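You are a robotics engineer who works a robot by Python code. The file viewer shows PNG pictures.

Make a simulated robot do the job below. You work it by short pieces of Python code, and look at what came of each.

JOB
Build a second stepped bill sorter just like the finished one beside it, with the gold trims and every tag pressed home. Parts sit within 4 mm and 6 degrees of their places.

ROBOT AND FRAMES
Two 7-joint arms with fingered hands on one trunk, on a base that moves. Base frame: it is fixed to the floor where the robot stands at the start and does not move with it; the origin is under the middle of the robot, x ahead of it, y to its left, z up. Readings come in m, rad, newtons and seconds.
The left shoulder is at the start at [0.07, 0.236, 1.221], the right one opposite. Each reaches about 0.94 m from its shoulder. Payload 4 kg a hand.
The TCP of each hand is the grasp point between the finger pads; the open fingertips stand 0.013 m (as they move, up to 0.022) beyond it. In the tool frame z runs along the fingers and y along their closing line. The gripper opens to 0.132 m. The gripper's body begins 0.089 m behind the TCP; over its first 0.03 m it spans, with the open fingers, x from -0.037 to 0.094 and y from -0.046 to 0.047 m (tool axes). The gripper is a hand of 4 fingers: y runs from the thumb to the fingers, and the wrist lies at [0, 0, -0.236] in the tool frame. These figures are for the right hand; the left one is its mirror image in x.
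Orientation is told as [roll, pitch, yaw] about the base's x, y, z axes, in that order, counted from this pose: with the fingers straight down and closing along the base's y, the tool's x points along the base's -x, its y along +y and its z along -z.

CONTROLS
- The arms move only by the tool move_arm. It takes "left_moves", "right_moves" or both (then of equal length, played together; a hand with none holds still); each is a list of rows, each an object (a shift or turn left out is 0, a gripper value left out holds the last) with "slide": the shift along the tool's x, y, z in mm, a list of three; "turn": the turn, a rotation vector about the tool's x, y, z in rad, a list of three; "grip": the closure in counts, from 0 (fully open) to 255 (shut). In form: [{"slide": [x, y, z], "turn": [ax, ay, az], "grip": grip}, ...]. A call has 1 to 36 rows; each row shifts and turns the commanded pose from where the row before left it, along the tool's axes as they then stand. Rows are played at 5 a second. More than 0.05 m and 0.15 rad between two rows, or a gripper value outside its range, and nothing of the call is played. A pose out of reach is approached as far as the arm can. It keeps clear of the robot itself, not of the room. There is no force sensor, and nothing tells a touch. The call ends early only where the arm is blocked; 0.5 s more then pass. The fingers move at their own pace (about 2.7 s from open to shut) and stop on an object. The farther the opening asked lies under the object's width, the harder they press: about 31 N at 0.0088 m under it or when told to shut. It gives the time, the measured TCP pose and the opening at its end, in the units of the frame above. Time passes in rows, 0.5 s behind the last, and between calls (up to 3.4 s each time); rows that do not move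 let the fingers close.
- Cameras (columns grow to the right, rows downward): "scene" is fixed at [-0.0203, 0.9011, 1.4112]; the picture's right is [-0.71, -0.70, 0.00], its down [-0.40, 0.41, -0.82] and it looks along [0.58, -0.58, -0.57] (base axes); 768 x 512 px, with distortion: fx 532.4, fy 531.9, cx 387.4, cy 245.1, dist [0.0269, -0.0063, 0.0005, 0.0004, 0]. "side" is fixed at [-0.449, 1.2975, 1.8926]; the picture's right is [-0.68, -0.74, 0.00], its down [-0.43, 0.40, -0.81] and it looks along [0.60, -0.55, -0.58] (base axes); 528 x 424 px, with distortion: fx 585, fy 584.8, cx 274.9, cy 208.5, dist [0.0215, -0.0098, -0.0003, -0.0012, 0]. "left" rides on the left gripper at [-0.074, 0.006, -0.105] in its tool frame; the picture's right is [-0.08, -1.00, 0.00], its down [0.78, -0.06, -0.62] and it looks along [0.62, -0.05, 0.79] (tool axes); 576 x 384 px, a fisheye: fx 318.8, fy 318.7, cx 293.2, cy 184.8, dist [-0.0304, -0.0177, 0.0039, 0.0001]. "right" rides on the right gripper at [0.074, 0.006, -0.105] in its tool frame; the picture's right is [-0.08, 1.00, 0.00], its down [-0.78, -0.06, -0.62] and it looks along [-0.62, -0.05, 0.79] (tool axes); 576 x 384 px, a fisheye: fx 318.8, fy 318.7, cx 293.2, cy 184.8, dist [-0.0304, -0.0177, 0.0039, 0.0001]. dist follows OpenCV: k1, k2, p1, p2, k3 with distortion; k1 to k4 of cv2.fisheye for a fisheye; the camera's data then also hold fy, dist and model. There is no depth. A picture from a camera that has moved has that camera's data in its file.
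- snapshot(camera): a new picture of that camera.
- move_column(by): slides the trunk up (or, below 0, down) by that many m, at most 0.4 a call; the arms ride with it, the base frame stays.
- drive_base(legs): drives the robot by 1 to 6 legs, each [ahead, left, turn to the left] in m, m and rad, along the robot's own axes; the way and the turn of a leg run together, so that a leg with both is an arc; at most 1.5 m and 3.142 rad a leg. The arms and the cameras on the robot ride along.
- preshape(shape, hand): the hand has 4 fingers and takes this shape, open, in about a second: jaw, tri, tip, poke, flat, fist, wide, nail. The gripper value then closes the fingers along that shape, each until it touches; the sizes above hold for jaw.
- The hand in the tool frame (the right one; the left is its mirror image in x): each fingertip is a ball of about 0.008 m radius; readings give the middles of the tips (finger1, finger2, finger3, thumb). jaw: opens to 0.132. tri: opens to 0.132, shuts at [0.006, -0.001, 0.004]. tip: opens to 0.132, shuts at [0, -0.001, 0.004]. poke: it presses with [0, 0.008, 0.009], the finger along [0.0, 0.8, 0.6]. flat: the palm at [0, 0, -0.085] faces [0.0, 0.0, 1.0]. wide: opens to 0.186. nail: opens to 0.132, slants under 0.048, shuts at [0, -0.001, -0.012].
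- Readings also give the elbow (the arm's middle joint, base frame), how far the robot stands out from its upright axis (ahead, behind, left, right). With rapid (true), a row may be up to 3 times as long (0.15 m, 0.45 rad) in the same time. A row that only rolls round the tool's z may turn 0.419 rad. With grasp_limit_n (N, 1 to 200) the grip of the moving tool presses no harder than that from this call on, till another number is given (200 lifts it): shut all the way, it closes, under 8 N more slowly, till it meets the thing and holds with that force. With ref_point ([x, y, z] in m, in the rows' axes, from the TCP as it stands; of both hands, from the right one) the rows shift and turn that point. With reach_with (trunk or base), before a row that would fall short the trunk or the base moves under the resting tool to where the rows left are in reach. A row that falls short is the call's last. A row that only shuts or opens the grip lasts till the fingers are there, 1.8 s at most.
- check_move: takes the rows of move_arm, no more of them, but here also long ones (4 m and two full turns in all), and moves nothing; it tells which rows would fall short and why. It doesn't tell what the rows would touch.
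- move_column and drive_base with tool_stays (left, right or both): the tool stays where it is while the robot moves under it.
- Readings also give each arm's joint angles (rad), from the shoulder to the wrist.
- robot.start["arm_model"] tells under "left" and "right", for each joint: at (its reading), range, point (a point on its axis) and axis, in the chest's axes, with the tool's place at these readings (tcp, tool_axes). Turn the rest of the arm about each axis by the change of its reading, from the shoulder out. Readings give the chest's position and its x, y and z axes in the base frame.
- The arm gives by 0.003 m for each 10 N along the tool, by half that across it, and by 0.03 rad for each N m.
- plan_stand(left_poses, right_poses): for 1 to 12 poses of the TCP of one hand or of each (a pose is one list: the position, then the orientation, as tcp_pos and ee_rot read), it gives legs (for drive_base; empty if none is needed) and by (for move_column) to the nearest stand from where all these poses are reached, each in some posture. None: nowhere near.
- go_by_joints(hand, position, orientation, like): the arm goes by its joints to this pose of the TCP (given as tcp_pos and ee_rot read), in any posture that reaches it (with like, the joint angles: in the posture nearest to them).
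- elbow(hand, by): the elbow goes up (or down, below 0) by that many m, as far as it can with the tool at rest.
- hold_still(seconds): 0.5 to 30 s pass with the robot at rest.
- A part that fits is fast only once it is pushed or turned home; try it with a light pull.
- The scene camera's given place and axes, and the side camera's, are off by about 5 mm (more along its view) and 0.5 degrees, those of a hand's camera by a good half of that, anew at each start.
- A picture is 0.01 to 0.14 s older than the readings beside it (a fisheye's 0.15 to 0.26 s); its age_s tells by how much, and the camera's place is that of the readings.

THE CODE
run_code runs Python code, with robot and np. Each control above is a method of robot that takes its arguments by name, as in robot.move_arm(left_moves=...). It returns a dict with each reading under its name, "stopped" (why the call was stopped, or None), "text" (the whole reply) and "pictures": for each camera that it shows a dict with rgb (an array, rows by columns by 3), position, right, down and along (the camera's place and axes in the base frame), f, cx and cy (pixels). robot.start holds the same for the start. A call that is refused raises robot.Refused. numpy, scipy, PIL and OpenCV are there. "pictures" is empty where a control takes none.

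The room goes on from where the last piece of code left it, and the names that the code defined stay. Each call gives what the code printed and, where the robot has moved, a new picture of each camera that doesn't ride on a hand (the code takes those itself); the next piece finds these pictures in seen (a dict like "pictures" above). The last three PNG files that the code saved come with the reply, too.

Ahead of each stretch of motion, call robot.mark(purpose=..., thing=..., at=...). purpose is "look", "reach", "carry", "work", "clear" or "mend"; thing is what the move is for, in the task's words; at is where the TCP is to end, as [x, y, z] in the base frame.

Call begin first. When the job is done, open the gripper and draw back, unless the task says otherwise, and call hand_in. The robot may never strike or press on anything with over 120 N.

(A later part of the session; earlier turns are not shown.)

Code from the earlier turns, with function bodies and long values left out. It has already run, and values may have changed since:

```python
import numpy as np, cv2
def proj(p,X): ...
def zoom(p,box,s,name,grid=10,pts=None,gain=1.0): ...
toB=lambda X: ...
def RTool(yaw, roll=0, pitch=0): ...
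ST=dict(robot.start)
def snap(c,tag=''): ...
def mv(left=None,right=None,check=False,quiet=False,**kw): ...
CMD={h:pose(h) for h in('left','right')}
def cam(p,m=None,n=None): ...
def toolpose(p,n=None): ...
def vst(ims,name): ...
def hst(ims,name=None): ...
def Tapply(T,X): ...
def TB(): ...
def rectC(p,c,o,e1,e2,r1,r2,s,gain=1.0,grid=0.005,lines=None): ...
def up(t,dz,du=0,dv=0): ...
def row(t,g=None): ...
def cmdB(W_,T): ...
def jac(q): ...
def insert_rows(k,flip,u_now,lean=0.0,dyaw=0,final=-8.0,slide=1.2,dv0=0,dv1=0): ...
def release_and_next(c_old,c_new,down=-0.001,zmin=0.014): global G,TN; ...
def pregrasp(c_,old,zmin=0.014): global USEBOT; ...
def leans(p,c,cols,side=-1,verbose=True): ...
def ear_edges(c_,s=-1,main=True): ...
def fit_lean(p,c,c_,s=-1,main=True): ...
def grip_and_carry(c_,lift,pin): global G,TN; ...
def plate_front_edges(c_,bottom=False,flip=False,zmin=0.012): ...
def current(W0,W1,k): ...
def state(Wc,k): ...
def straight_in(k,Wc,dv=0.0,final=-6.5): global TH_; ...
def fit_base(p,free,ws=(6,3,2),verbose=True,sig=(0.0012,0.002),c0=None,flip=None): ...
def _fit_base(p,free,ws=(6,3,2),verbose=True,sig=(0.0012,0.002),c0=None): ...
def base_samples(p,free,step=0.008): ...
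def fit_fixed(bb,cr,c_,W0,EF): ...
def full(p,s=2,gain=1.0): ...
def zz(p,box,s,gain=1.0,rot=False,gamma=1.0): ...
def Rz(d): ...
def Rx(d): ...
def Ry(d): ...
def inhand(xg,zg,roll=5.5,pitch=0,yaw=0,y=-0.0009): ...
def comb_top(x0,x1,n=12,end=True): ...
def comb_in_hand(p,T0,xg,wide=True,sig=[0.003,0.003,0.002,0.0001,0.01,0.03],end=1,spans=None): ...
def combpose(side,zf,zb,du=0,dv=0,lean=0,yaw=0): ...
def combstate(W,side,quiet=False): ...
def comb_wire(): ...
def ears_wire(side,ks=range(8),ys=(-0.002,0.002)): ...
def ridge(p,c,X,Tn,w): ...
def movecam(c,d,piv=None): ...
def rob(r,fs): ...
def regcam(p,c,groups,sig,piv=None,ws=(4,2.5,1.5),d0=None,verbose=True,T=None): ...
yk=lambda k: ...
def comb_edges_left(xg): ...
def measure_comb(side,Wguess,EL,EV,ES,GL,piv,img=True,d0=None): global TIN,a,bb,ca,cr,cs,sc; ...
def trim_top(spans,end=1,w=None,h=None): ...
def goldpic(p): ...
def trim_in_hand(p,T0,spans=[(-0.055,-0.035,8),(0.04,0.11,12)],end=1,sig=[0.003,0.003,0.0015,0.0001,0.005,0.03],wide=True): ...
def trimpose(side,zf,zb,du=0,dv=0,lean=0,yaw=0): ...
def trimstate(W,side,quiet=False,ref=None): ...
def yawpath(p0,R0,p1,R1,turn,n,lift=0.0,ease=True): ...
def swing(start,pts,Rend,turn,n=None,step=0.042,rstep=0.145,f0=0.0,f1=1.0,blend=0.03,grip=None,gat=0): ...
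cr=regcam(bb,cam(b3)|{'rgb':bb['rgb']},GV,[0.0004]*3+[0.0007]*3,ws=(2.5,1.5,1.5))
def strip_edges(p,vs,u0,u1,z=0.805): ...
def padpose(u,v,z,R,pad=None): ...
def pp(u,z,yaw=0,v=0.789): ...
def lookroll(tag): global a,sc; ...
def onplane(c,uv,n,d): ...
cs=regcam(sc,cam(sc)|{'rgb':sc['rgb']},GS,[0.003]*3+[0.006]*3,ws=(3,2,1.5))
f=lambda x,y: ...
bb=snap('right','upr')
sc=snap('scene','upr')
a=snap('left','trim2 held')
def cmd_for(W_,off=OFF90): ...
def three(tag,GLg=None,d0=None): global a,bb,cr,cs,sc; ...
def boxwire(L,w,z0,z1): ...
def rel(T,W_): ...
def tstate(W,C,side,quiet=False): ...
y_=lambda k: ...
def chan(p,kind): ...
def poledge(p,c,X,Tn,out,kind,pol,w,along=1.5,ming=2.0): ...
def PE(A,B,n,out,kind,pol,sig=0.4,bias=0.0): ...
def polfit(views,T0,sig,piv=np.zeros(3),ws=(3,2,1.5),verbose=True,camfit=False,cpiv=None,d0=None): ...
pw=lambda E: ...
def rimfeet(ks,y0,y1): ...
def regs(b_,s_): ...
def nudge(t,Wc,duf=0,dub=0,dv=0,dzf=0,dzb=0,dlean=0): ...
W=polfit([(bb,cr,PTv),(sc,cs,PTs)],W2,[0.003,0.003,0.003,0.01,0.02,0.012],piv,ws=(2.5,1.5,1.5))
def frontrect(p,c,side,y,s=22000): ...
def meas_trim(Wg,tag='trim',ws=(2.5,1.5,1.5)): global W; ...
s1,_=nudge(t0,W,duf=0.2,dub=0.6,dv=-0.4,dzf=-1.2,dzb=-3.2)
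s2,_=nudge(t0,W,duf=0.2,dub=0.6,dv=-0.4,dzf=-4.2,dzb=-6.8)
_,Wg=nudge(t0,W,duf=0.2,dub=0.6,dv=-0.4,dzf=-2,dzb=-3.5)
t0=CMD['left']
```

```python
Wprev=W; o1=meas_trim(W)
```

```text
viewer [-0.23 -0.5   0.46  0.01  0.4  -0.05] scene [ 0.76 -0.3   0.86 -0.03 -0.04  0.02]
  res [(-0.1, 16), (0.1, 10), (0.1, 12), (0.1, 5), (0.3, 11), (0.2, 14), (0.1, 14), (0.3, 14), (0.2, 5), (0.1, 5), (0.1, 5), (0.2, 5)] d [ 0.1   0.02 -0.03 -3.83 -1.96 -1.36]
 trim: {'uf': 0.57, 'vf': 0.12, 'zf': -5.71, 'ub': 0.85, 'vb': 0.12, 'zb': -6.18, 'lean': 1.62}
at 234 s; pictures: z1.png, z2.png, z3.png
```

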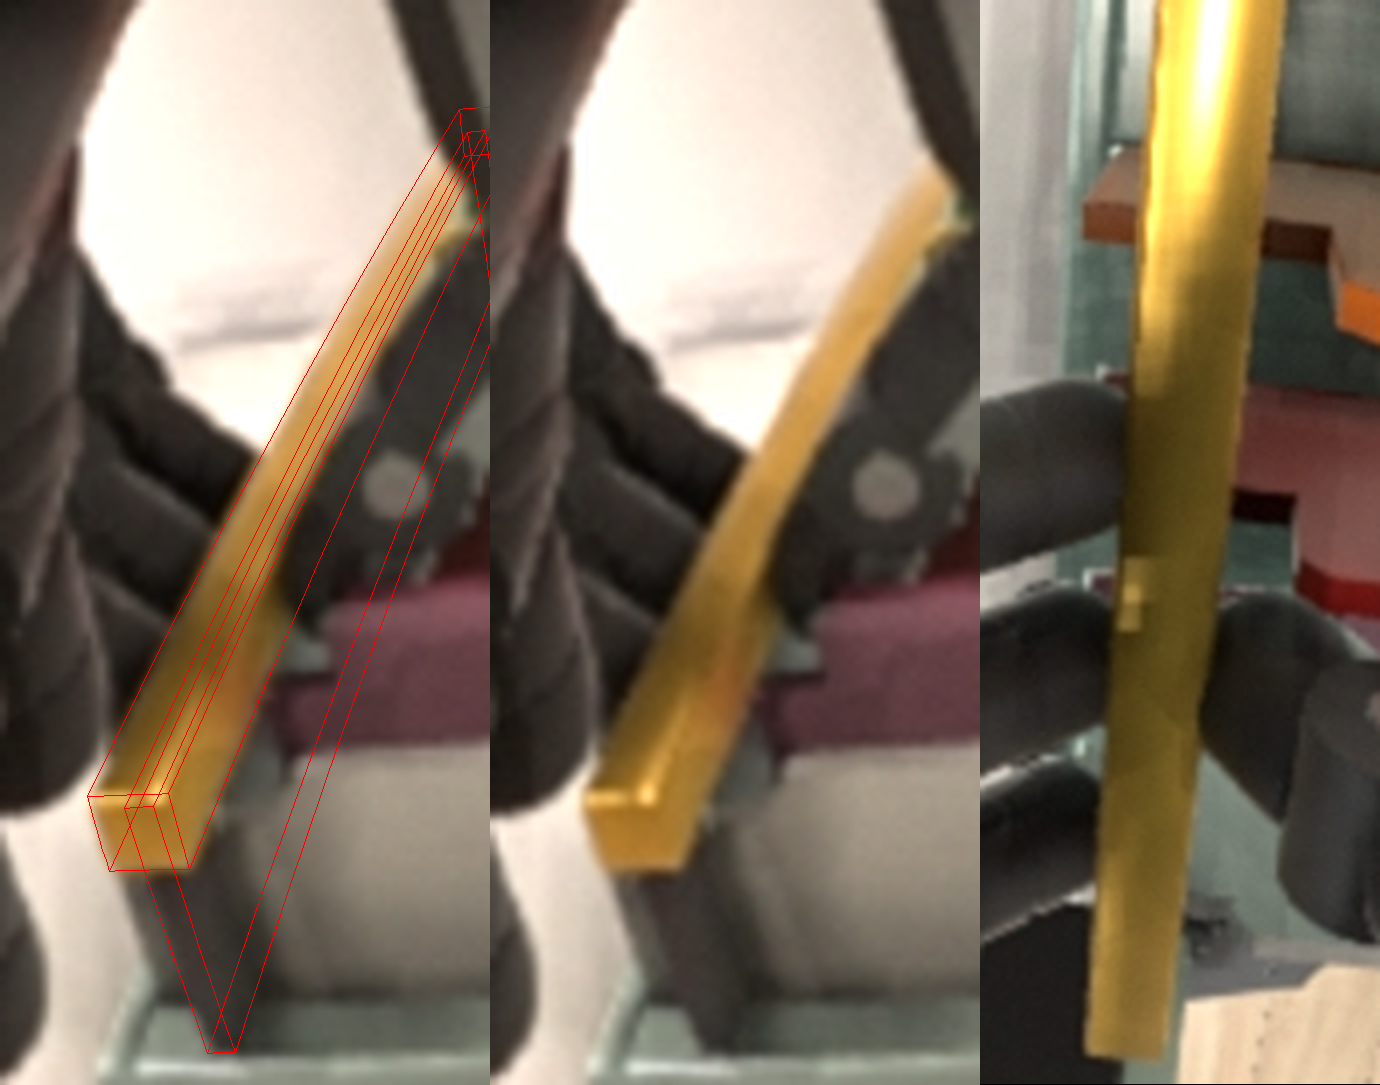

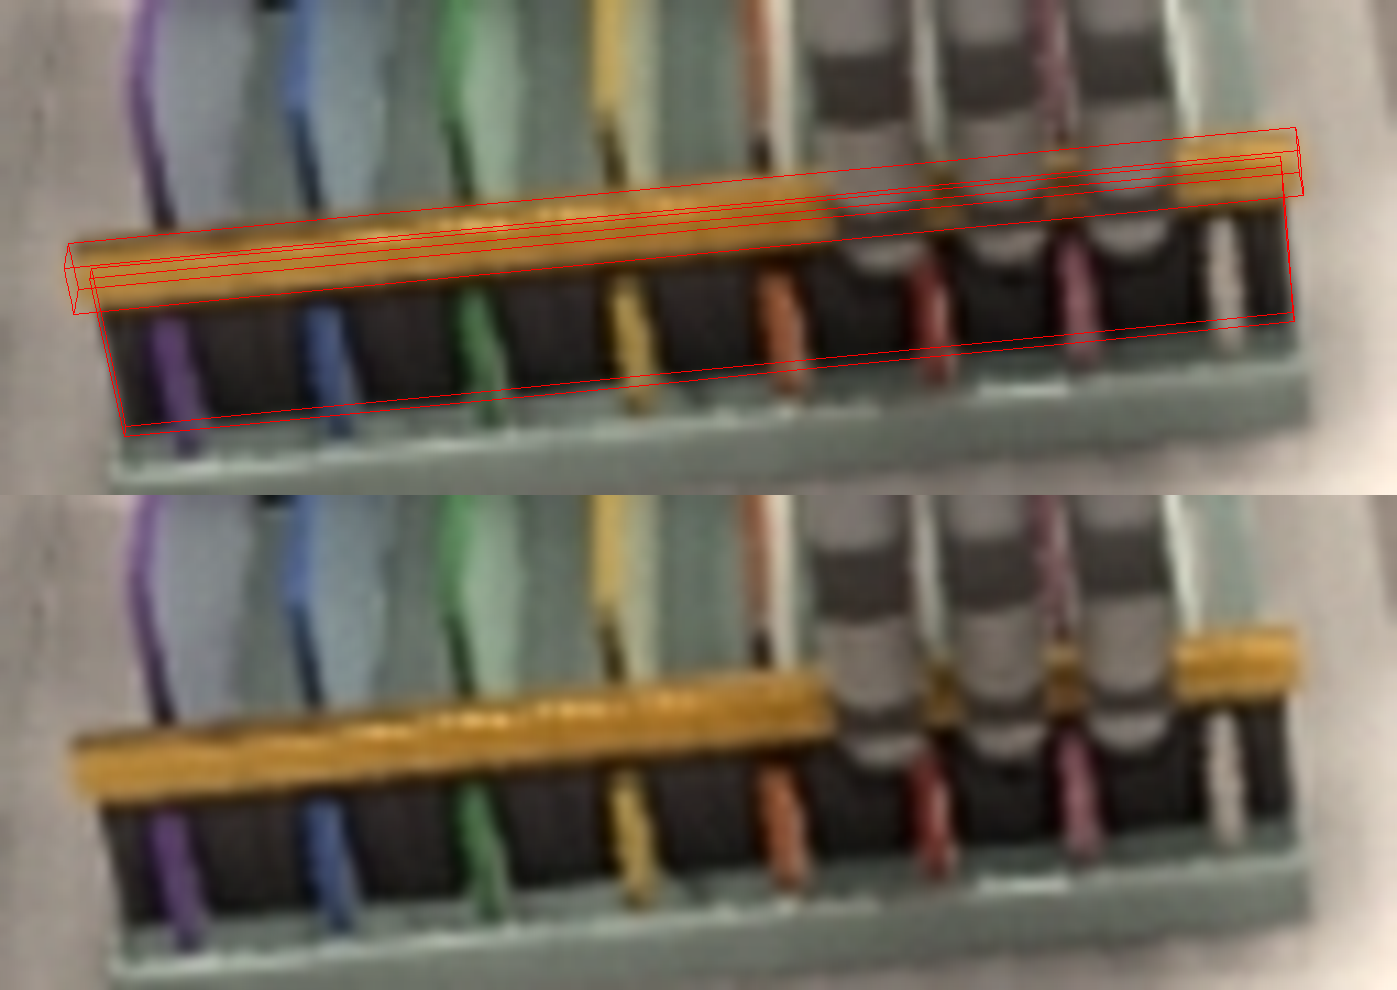

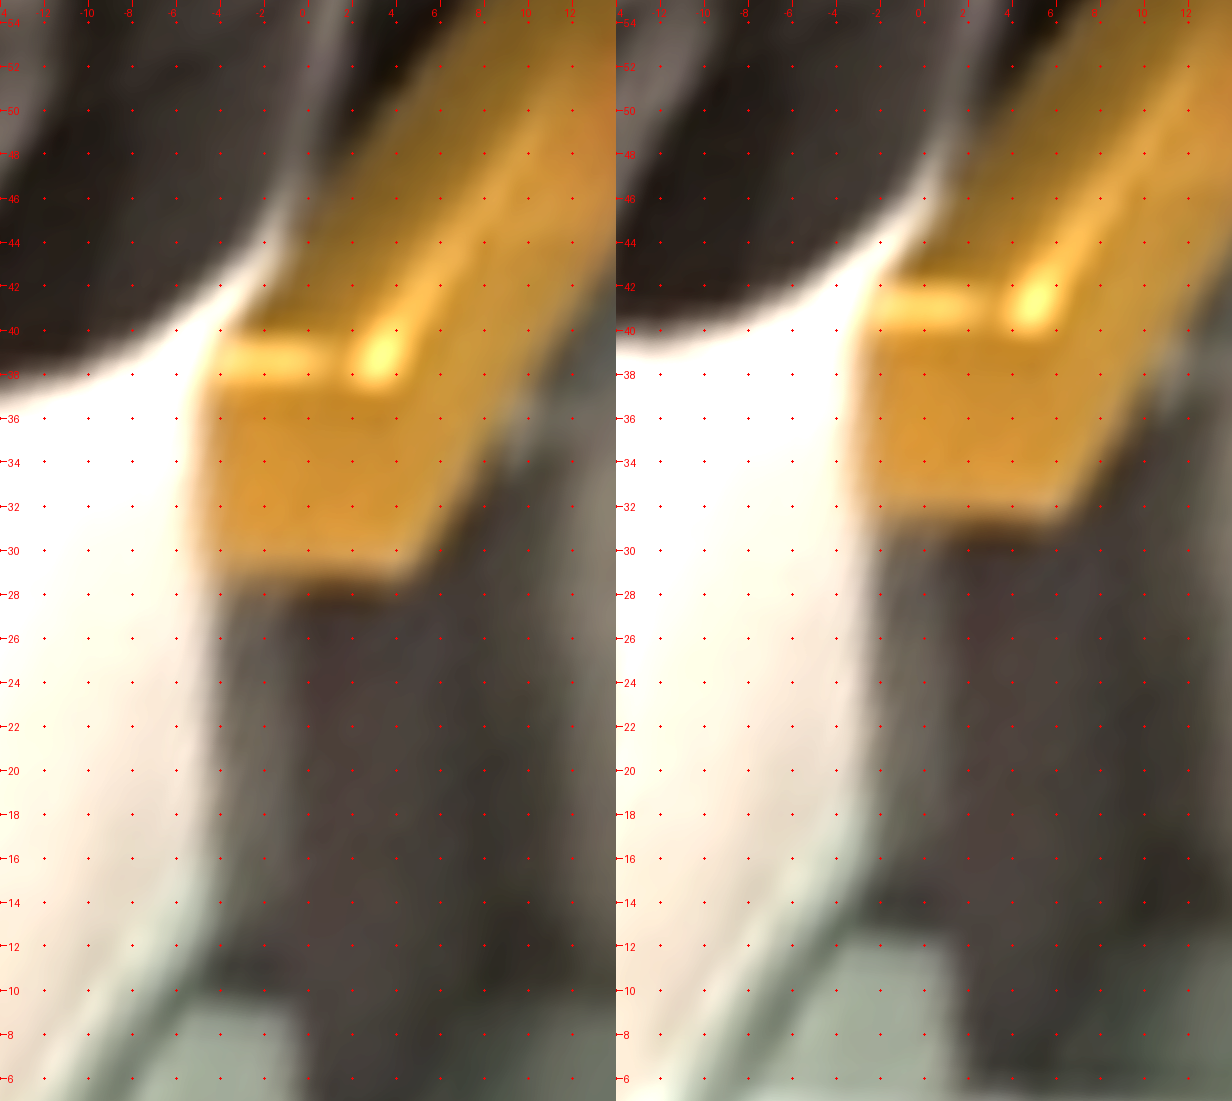

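```python
bb_p,sc_p,cr_p,cs_p=bb,sc,cr,cs
t0=CMD['left']
r=mv(left=[row(up(t0,0.006)),row(up(t0,0.0115))]); print(ST['left_fingertips'])
```

```text
left T [0.4489 0.7282 0.8574] rpyT [ 4.81 -0.46 89.26] gap 0.0063 q [1.695, 0.525, -2.075, 1.777, -1.201, 0.014, -1.484] elb [0.22 0.71 1.3 ]
   err mm [ 0.8 -1.6 -2. ] deg [-0.09 -0.16 -0.11] rows 2 t 235.3
[[-0.0232, 0.0107, 0.0053], [0.0007, 0.0111, 0.0041], [0.0231, 0.0115, 0.0047], [0.0, -0.0115, 0.0026]]
at 235 s; pictures: scene, side
```

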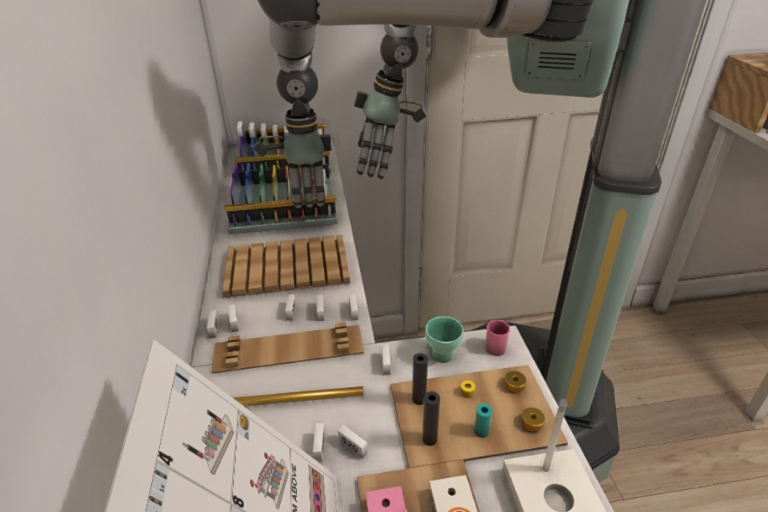

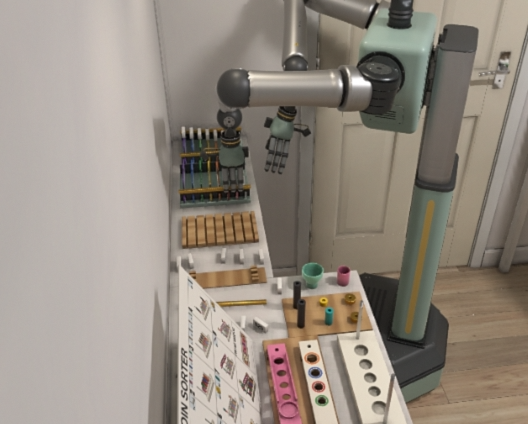

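```python
o1=meas_trim((W[0]+[0,0,0.003],W[1]))
vst([zz(sc_p,(218,185,345,230),11,gain=1.6),zz(sc,(218,185,345,230),11,gain=1.6)],'z2.png')
hst([zz(bb_p,(375,125,445,215),9,gain=1.7,rot=True),zz(bb,(375,125,445,215),9,gain=1.7,rot=True)]).save('z1.png')
```

```text
viewer [ 0.21  0.08  0.16  0.14  0.14 -0.39] scene [ 0.91 -0.19  0.4  -0.03 -0.03  0.11]
  res [(-0.0, 15), (0.1, 9), (0.1, 12), (0.1, 5), (0.4, 9), (0.3, 14), (0.1, 14), (0.2, 14), (0.1, 5), (-0.1, 5), (0.2, 5), (0.3, 5)] d [ 0.1  -0.62 -0.08 -2.99 -1.   -5.7 ]
 trim: {'uf': -0.4, 'vf': 0.02, 'zf': -2.71, 'ub': 1.18, 'vb': 0.01, 'zb': -3.44, 'lean': 1.79}
at 235 s; pictures: z3.png, z2.png, z1.png
```

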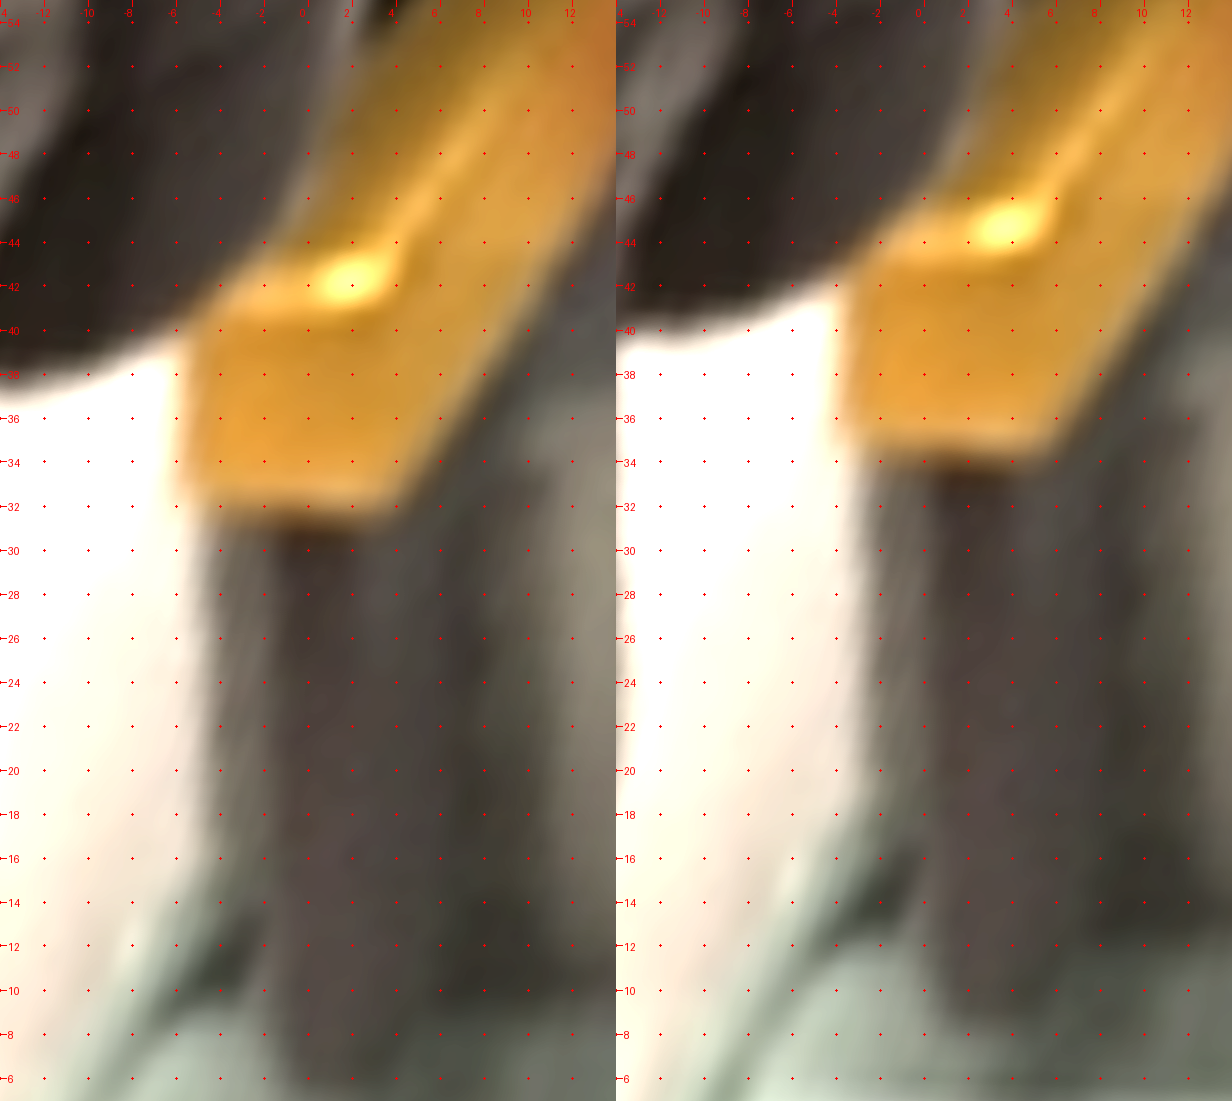

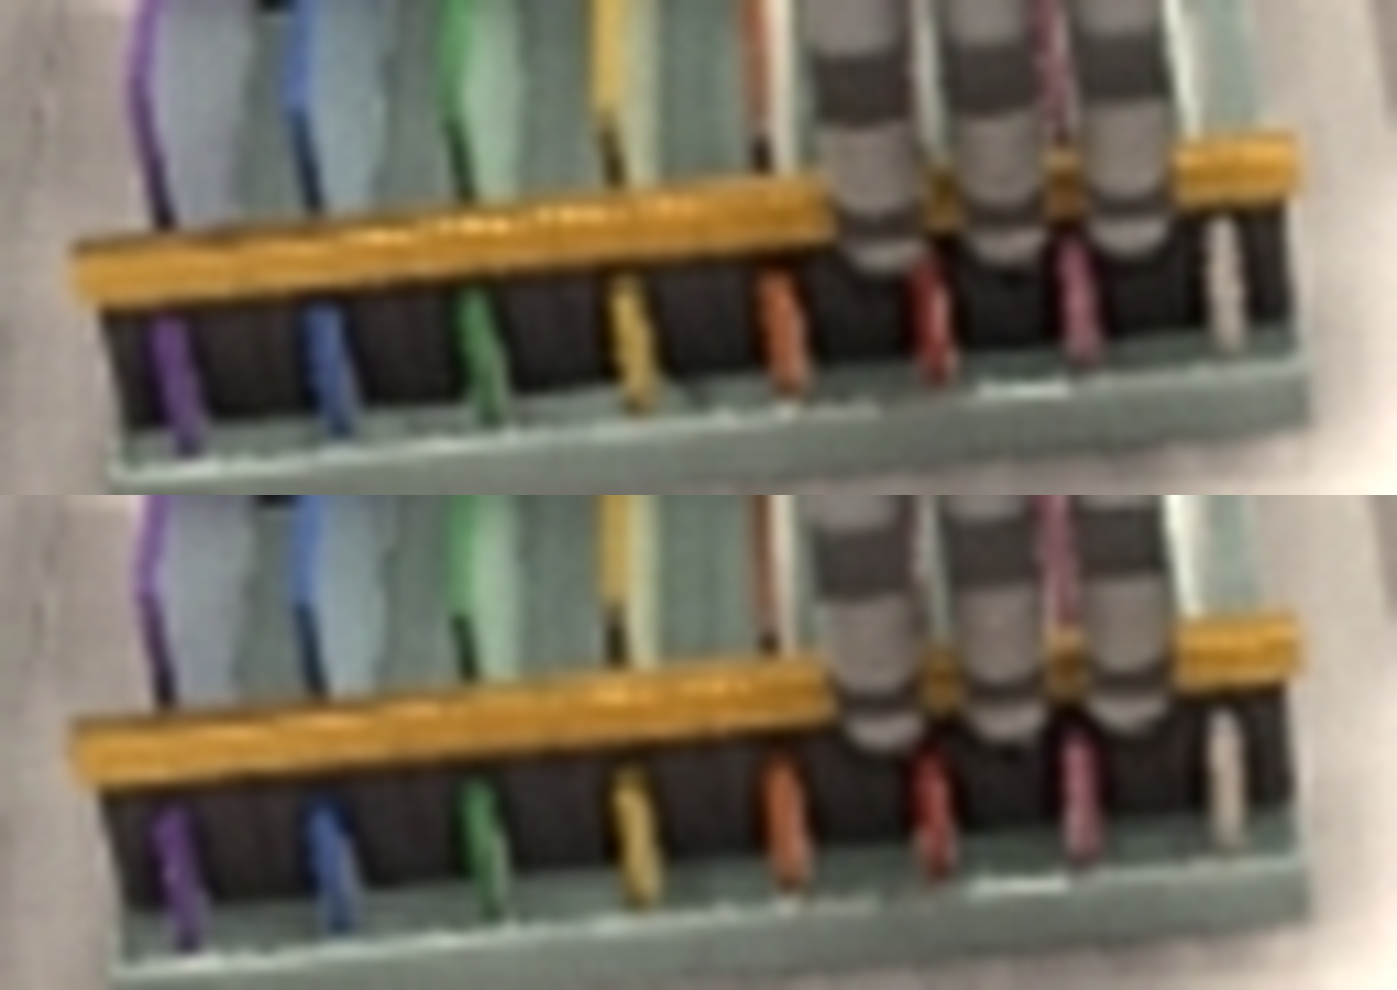

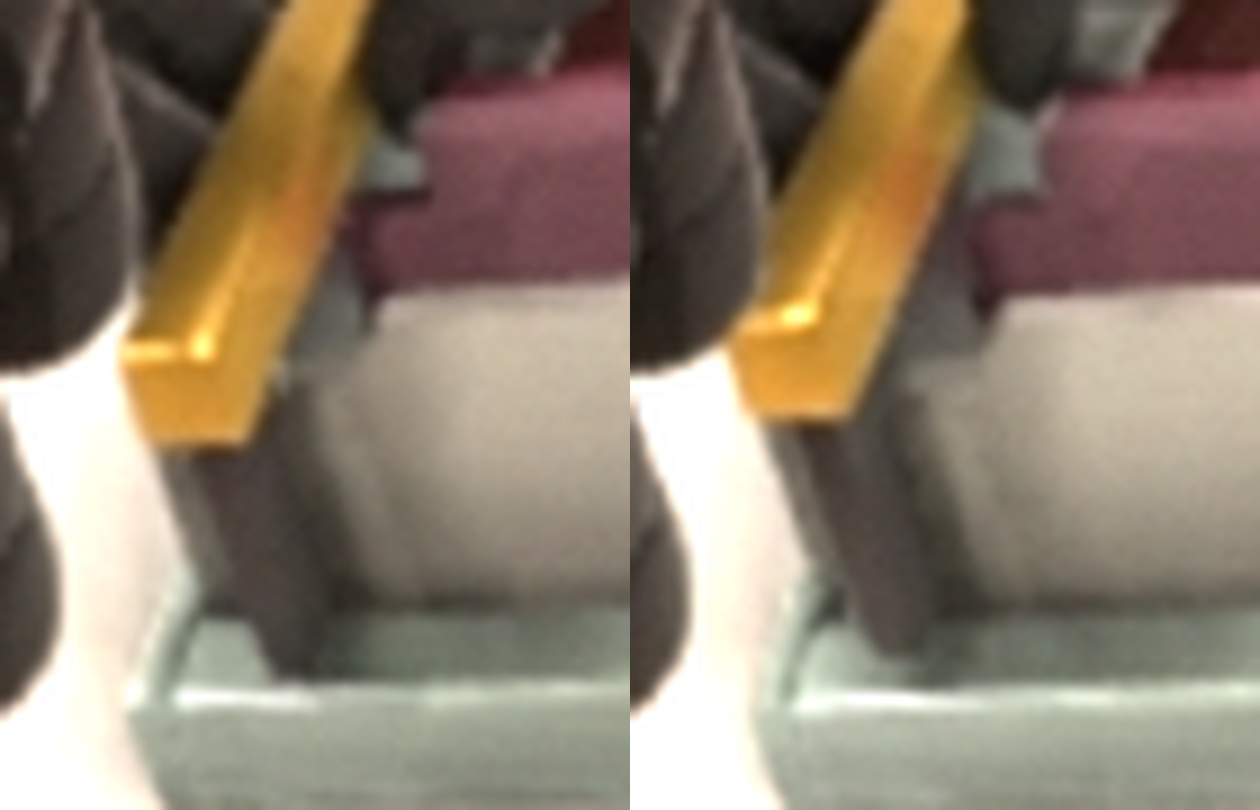

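```python
t0=CMD['left']
t1=(t0[0]+[-0.0004,0.0005,-0.0075],t0[1]); t2=up(t1,0.0022)
r=mv(left=[row(up(t0,-0.004,-0.0002,0.0003)),row(t1),row(t2)])
robot.mark(purpose='clear',thing='gold trim',at=list(toB(t2[0]+[-0.002,0,0.04])))
r=mv(left=[row(t2,219)]); print(ST['left_fingertips'])
t0=CMD['left']
HV1=(np.array([-0.0175,0.792,0.838]),Rz(-3.5)@RTool(270,0,2))
pts=[t0[0]+[-0.001,0,0.045],(0.40,0.745,0.915),(0.03,0.785,0.89),HV1[0]+[0,0,0.02],HV1[0]]
sq=swing(t0,pts,HV1[1],176.5,f0=0.12,f1=0.92,grip=227,gat=6); print(len(sq)); print(np.round([s_[0] for s_ in sq],3))
_=mv(left=sq,check=True)
```

```text
left T [0.4486 0.7285 0.8542] rpyT [ 4.81 -0.46 89.26] gap 0.0063 q [1.686, 0.522, -2.077, 1.766, -1.196, 0.01, -1.489] elb [0.22 0.71 1.29]
   err mm [ 0.8 -1.7  0.1] deg [-0.09 -0.16 -0.11] rows 3 t 236.2
left T [0.4478 0.7296 0.8531] rpyT [ 4.81 -0.46 89.26] gap 0.0189 q [1.684, 0.522, -2.079, 1.766, -1.194, 0.009, -1.489] elb [0.22 0.71 1.29]
   err mm [ 0.  -0.7 -1. ] deg [-0.09 -0.16 -0.11] rows 1 t 237.4
[[-0.0225, 0.0173, 0.0053], [0.0, 0.0177, 0.0047], [0.0233, 0.0172, 0.0048], [0.0003, -0.0192, 0.0031]]
28
[[ 0.448  0.73   0.864]
 [ 0.446  0.73   0.884]
 [ 0.439  0.733  0.899]
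 [ 0.423  0.738  0.907]
 [ 0.405  0.743  0.912]
 [ 0.385  0.746  0.914]
 [ 0.365  0.749  0.913]
 [ 0.345  0.751  0.911]
 [ 0.325  0.753  0.91 ]
 [ 0.305  0.755  0.909]
 [ 0.285  0.757  0.907]
 [ 0.265  0.76   0.906]
 [ 0.244  0.762  0.904]
 [ 0.224  0.764  0.903]
 [ 0.204  0.766  0.902]
 [ 0.184  0.768  0.9  ]
 [ 0.164  0.771  0.899]
 [ 0.144  0.773  0.898]
 [ 0.124  0.775  0.896]
 [ 0.104  0.777  0.895]
 [ 0.084  0.779  0.894]
 [ 0.064  0.781  0.892]
 [ 0.044  0.784  0.89 ]
 [ 0.025  0.786  0.884]
 [ 0.008  0.788  0.875]
 [-0.009  0.791  0.864]
 [-0.017  0.792  0.848]
 [-0.018  0.792  0.838]]
every row is in reach
left fingertips at the last pose, as now bent (base frame): [[0.437, 0.629, 0.83], [0.452, 0.647, 0.83], [0.466, 0.665, 0.83], [0.423, 0.669, 0.833]]
at 237 s; pictures: scene, side
```

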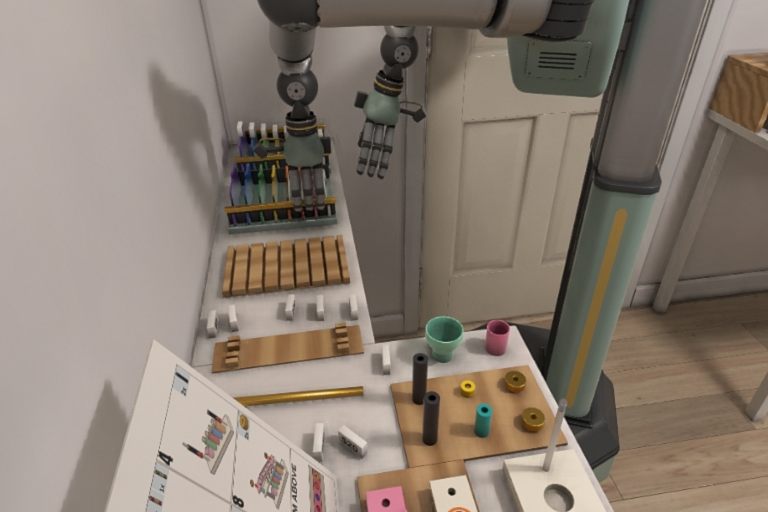

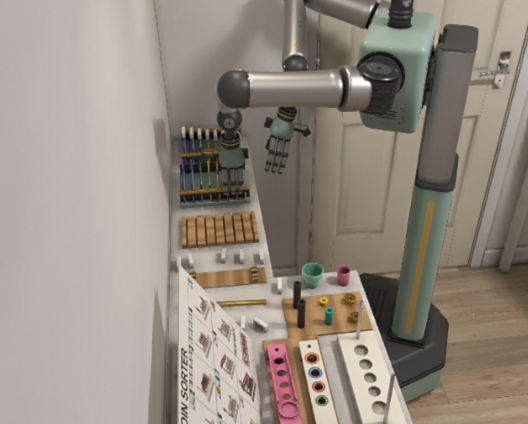

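```python
sq[0][2]=None
r=mv(left=sq[:2],quiet=True) if False else None
robot.mark(purpose='reach',thing='gold trim',at=list(toB(np.array([-0.0175,0.792,0.816]))))
r=mv(left=sq); print(ST['left_fingertips'])
```

```text
left T [-0.0183  0.7885  0.8344] rpyT [ -1.78  -0.23 -93.51] gap 0.0137 q [1.623, 1.58, -2.018, 1.543, -1.189, -0.019, 0.351] elb [-0.08  0.54  1.26]
   err mm [-0.8 -3.5 -3.6] deg [-0.24 -0.21 -0.01] rows 28 t 243.4
[[-0.0233, 0.0155, 0.006], [0.0, 0.0158, 0.0057], [0.0228, 0.0144, 0.0051], [0.0001, -0.0171, 0.0035]]
at 243 s; pictures: scene, side
```

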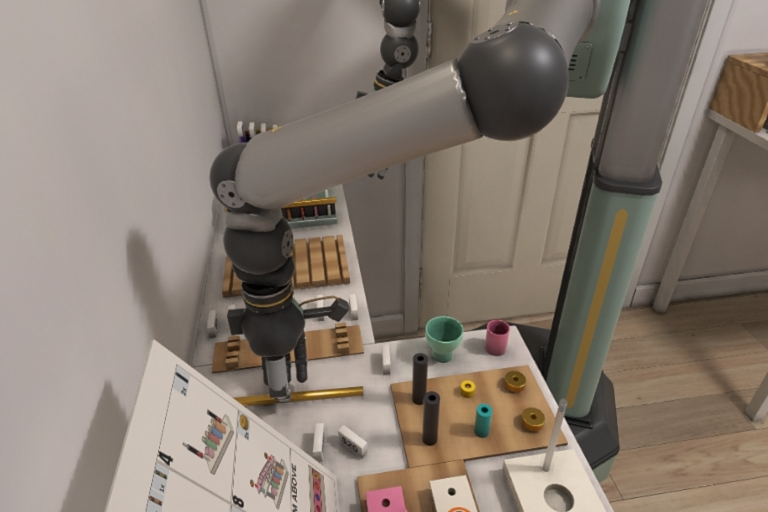

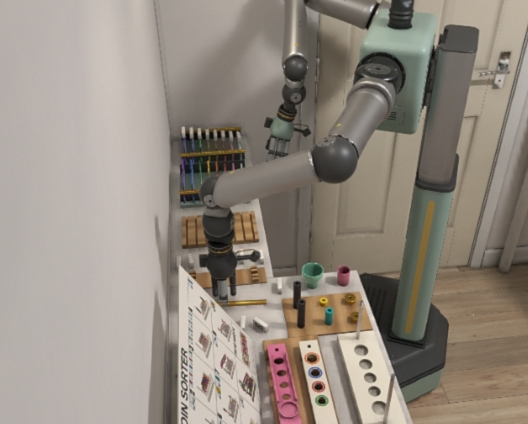

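```python
o1=meas_trim((W[0]-[0,0,0.003],W[1]),'left trim done'); WL=W; bbL,scL,crL,csL=bb,sc,cr,cs
tp=toolpose(a); print(tp[0]); tips=Tapply(tp,np.array(ST['left_fingertips'])); print(tips)
vs=(0.74,0.755,0.84,0.86,0.88,0.895)
for v,e in zip(vs,strip_edges(a,vs,-0.04,0.01,z=0.809)): print(v,e)
zz(a,(0,0,576,384),2).save('z1.png')
I1=rectC(a,cam(a),(0,0,0.8098),(1,0,0),(0,1,0),(-0.05,0.13),(0.70,0.94),3500,grid=0.01)
I2=rectC(a,cam(a),(0,0,0.8155),(1,0,0),(0,1,0),(-0.05,0.13),(0.70,0.94),3500,grid=0.01)
hst([I1,I2]).save('z2.png'); zz(bb,(150,120,440,310),4,rot=True,gain=1.3).save('z3.png')
```

```text
viewer [-0.09 -0.19  0.34  0.1   0.28 -0.13] scene [ 2.2  -0.28 -0.39 -0.01 -0.02 -0.26]
  res [(-0.1, 16), (0.3, 10), (0.1, 12), (0.1, 5), (-0.3, 1), None, None, (-0.3, 3), (0.2, 5), (0.2, 5), (-0.2, 5), (-0.1, 5)] d [-0.81 -0.49 -0.55 -2.69 -2.94  5.75]
 trim: {'uf': -0.57, 'vf': 0.82, 'zf': -6.08, 'ub': -0.33, 'vb': 0.81, 'zb': -7.45, 'lean': 1.94}
[-0.0192  0.7878  0.8352]
[[-0.0053  0.7636  0.8289]
 [-0.0037  0.7868  0.829 ]
 [-0.0037  0.8097  0.8295]
 [-0.0364  0.7888  0.8322]]
0.74 [-27.7, -17.7]
0.755 [-26.5, -17.8, -17.6, -16.6]
0.84 [-20.1, -10.3]
0.86 [-18.5, -8.8]
0.88 [-17.1, -7.5]
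0.895 [-15.8, -6.4]
at 243 s; pictures: z1.png, z2.png, z3.png
```

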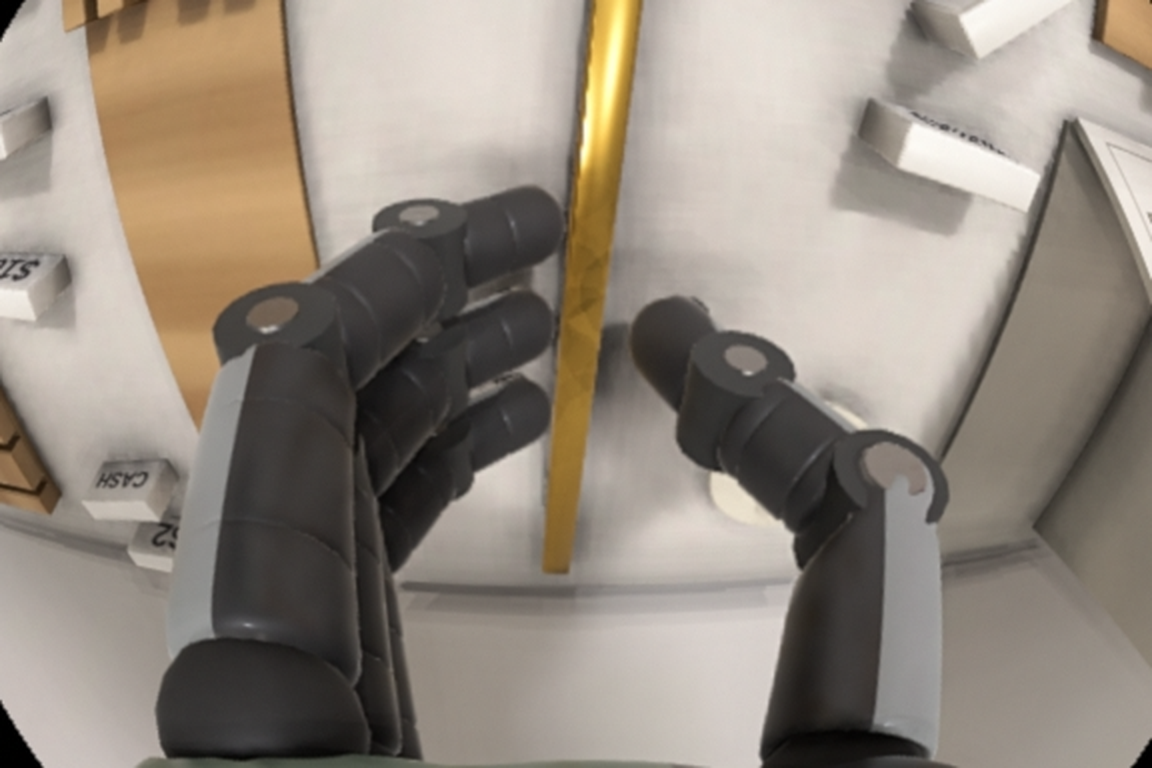

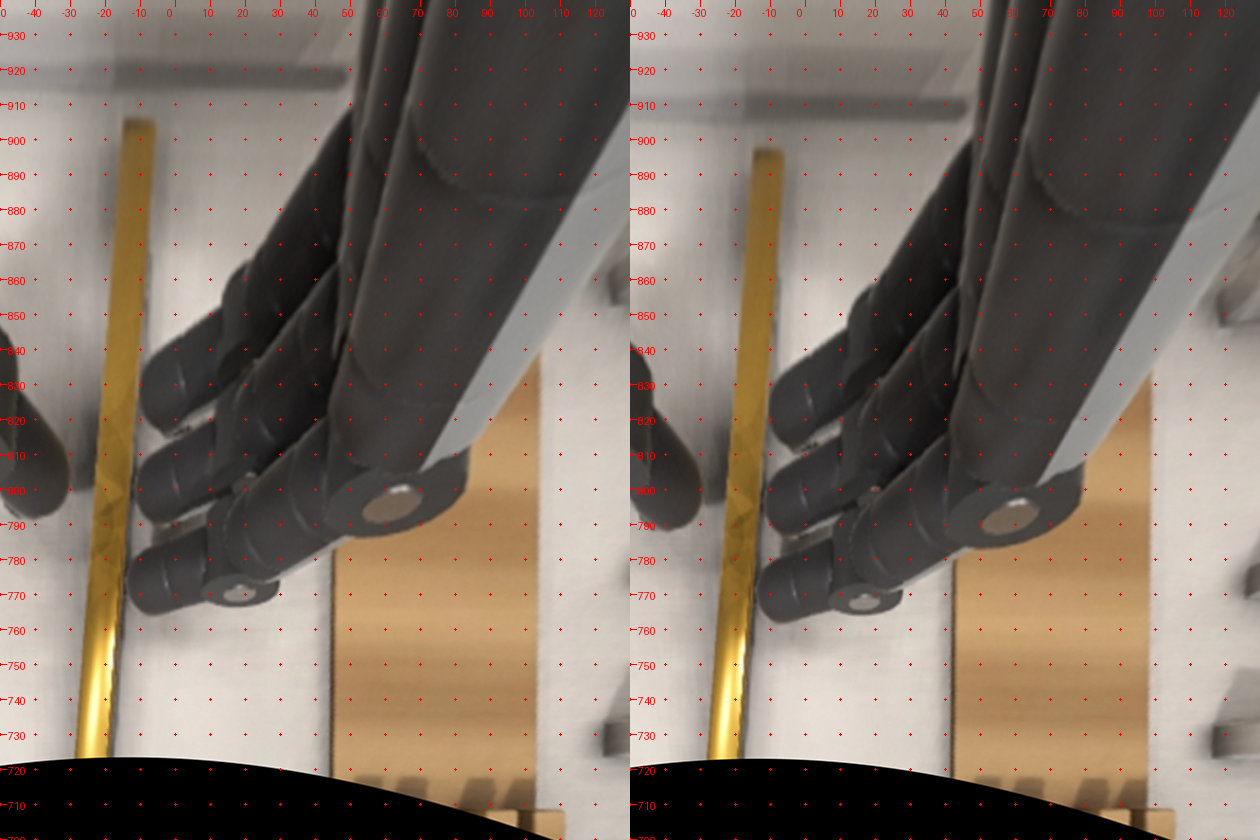

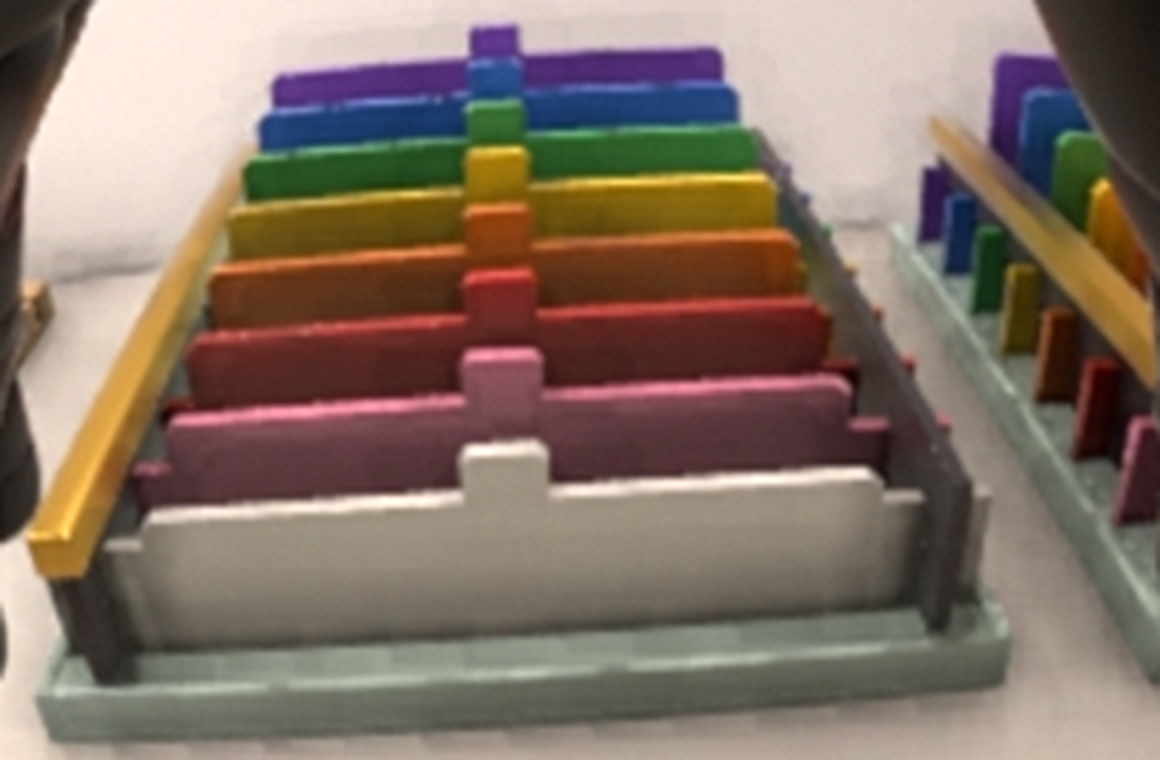

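```python
G1=(np.array([-0.0179,0.7938,0.8160]),Rz(-4.3)@RTool(270,0.3,2.1))
r=mv(left=[row(up(G1,0.014)),row(up(G1,0.006)),row(up(G1,0.002)),row(G1)]); print(ST['left_fingertips'])
```

```text
left T [-0.0181  0.7924  0.8148] rpyT [ -1.89   0.   -94.32] gap 0.0137 q [1.576, 1.546, -2.044, 1.515, -1.112, -0.007, 0.344] elb [-0.07  0.54  1.26]
   err mm [-0.2 -1.4 -1.2] deg [-0.31 -0.19 -0.01] rows 4 t 244.6
[[-0.0227, 0.0135, 0.0049], [-0.0007, 0.0158, 0.0044], [0.0228, 0.0144, 0.0051], [0.0001, -0.0171, 0.0035]]
at 245 s; pictures: scene, side
```

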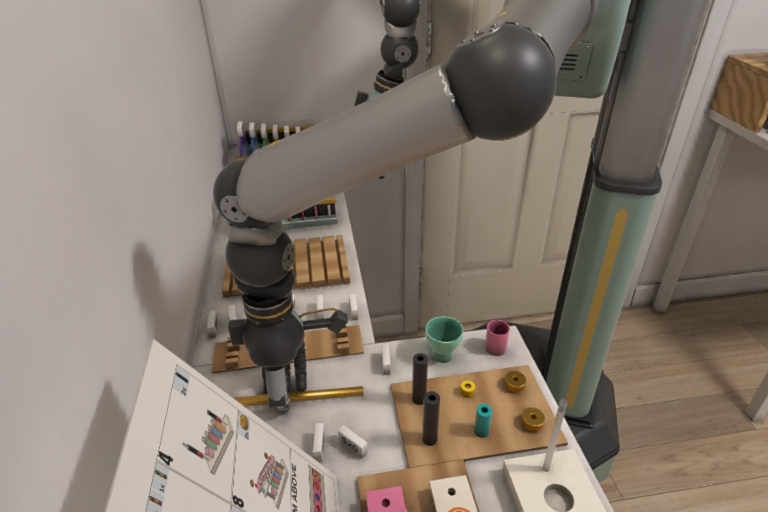

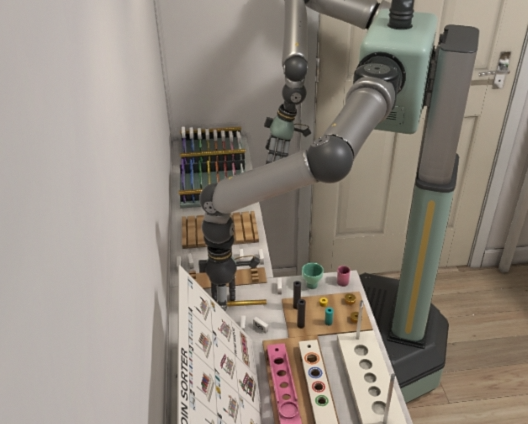

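```python
a=snap('left','pre1'); tp=toolpose(a); print(tp[0]); tips=Tapply(tp,np.array(ST['left_fingertips'])); print(tips)
vs=(0.74,0.755,0.84,0.86,0.88,0.895)
for v,e in zip(vs,strip_edges(a,vs,-0.04,0.06,z=0.809)): print(v,e)
zoom(a,(200,40,400,320),4,'z1.png',grid=20,pts=[tuple(x) for x in proj(cam(a),tips)],gain=1.2)
```

```text
[-0.0186  0.7905  0.8161]
[[-0.007   0.7669  0.8107]
 [-0.0031  0.7887  0.8111]
 [-0.0028  0.8123  0.8105]
 [-0.0358  0.7919  0.8131]]
0.74 [-27.2, -17.1, 45.8]
0.755 [-26.1, -17.1, -16.9, -16.0, 45.9]
0.84 [-19.8, -10.0]
0.86 [-18.4, -8.5]
0.88 [-16.9, -7.1]
0.895 [-15.6, -6.2]
at 245 s; pictures: z1.png
```

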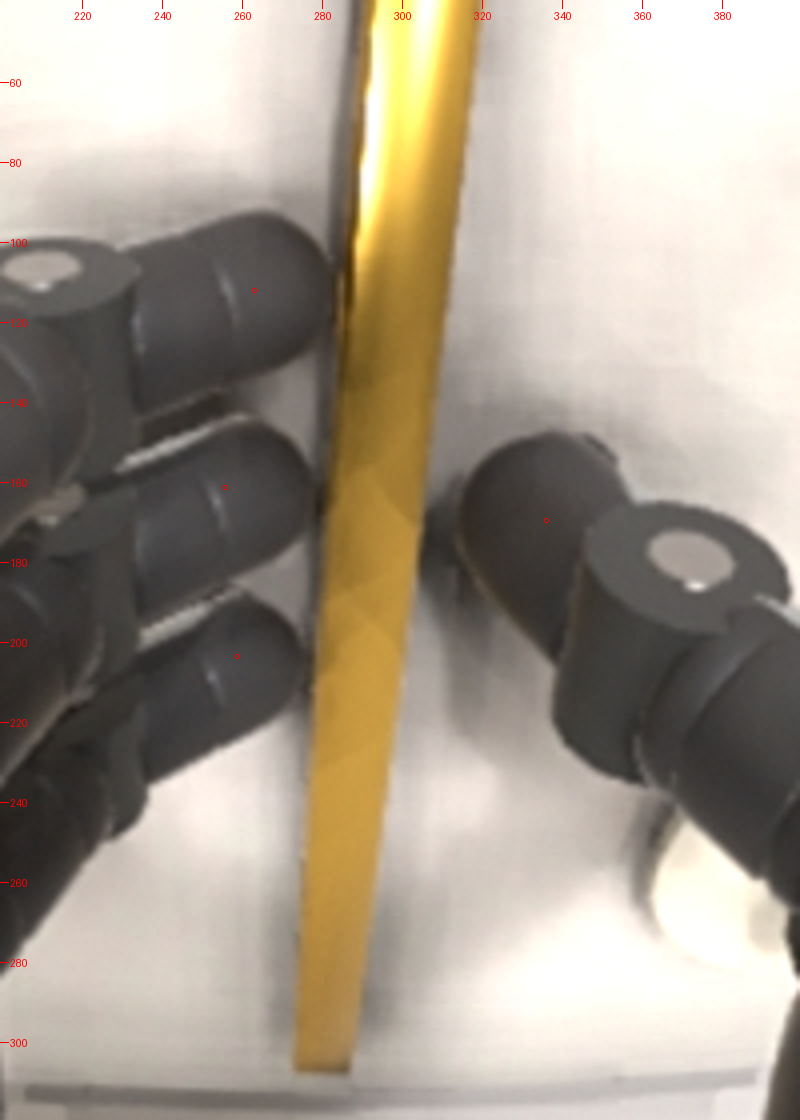

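```python
G1=up(CMD['left'],-0.0007)
du,dv=0.0968,-0.0065
RS=Rz(-7.4)@G1[1]
S1=(G1[0]+[du,dv,0.0156],RS)
robot.mark(purpose='carry',thing='gold trim',at=list(toB(S1[0])))
def hp(f,dz): return [G1[0]+[du*f,dv*f,dz],Rz(-7.4*f)@G1[1],None]
seq=[row(G1),row(G1,255),hp(0,0.007),hp(0.03,0.016),hp(0.18,0.023),hp(0.48,0.026),hp(0.8,0.026),hp(0.97,0.024),hp(1,0.019),row(S1)]
r=mv(left=seq,grasp_limit_n=6)
print(ST['left_fingertips'])
a=snap('left','hop1'); zz(a,(0,0,576,384),2).save('z1.png')
sc=snap('scene','hop1'); zoom(sc,(180,310,380,390),6,'z2.png',grid=10,gain=1.5)
```

```text
left T [0.0778 0.7859 0.8308] rpyT [  -2.06    0.11 -101.77] gap 0.0058 q [1.557, 1.464, -1.967, 1.723, -1.176, -0.098, 0.485] elb [-0.06  0.57  1.26]
   err mm [-1.1 -1.4 -0.1] deg [-0.19  0.   -0.05] rows 10 t 247.6
[[-0.0238, 0.0109, 0.005], [-0.0005, 0.0115, 0.0049], [0.0226, 0.0107, 0.0042], [0.0002, -0.0126, 0.0038]]
at 248 s; pictures: scene, side, z1.png, z2.png
```

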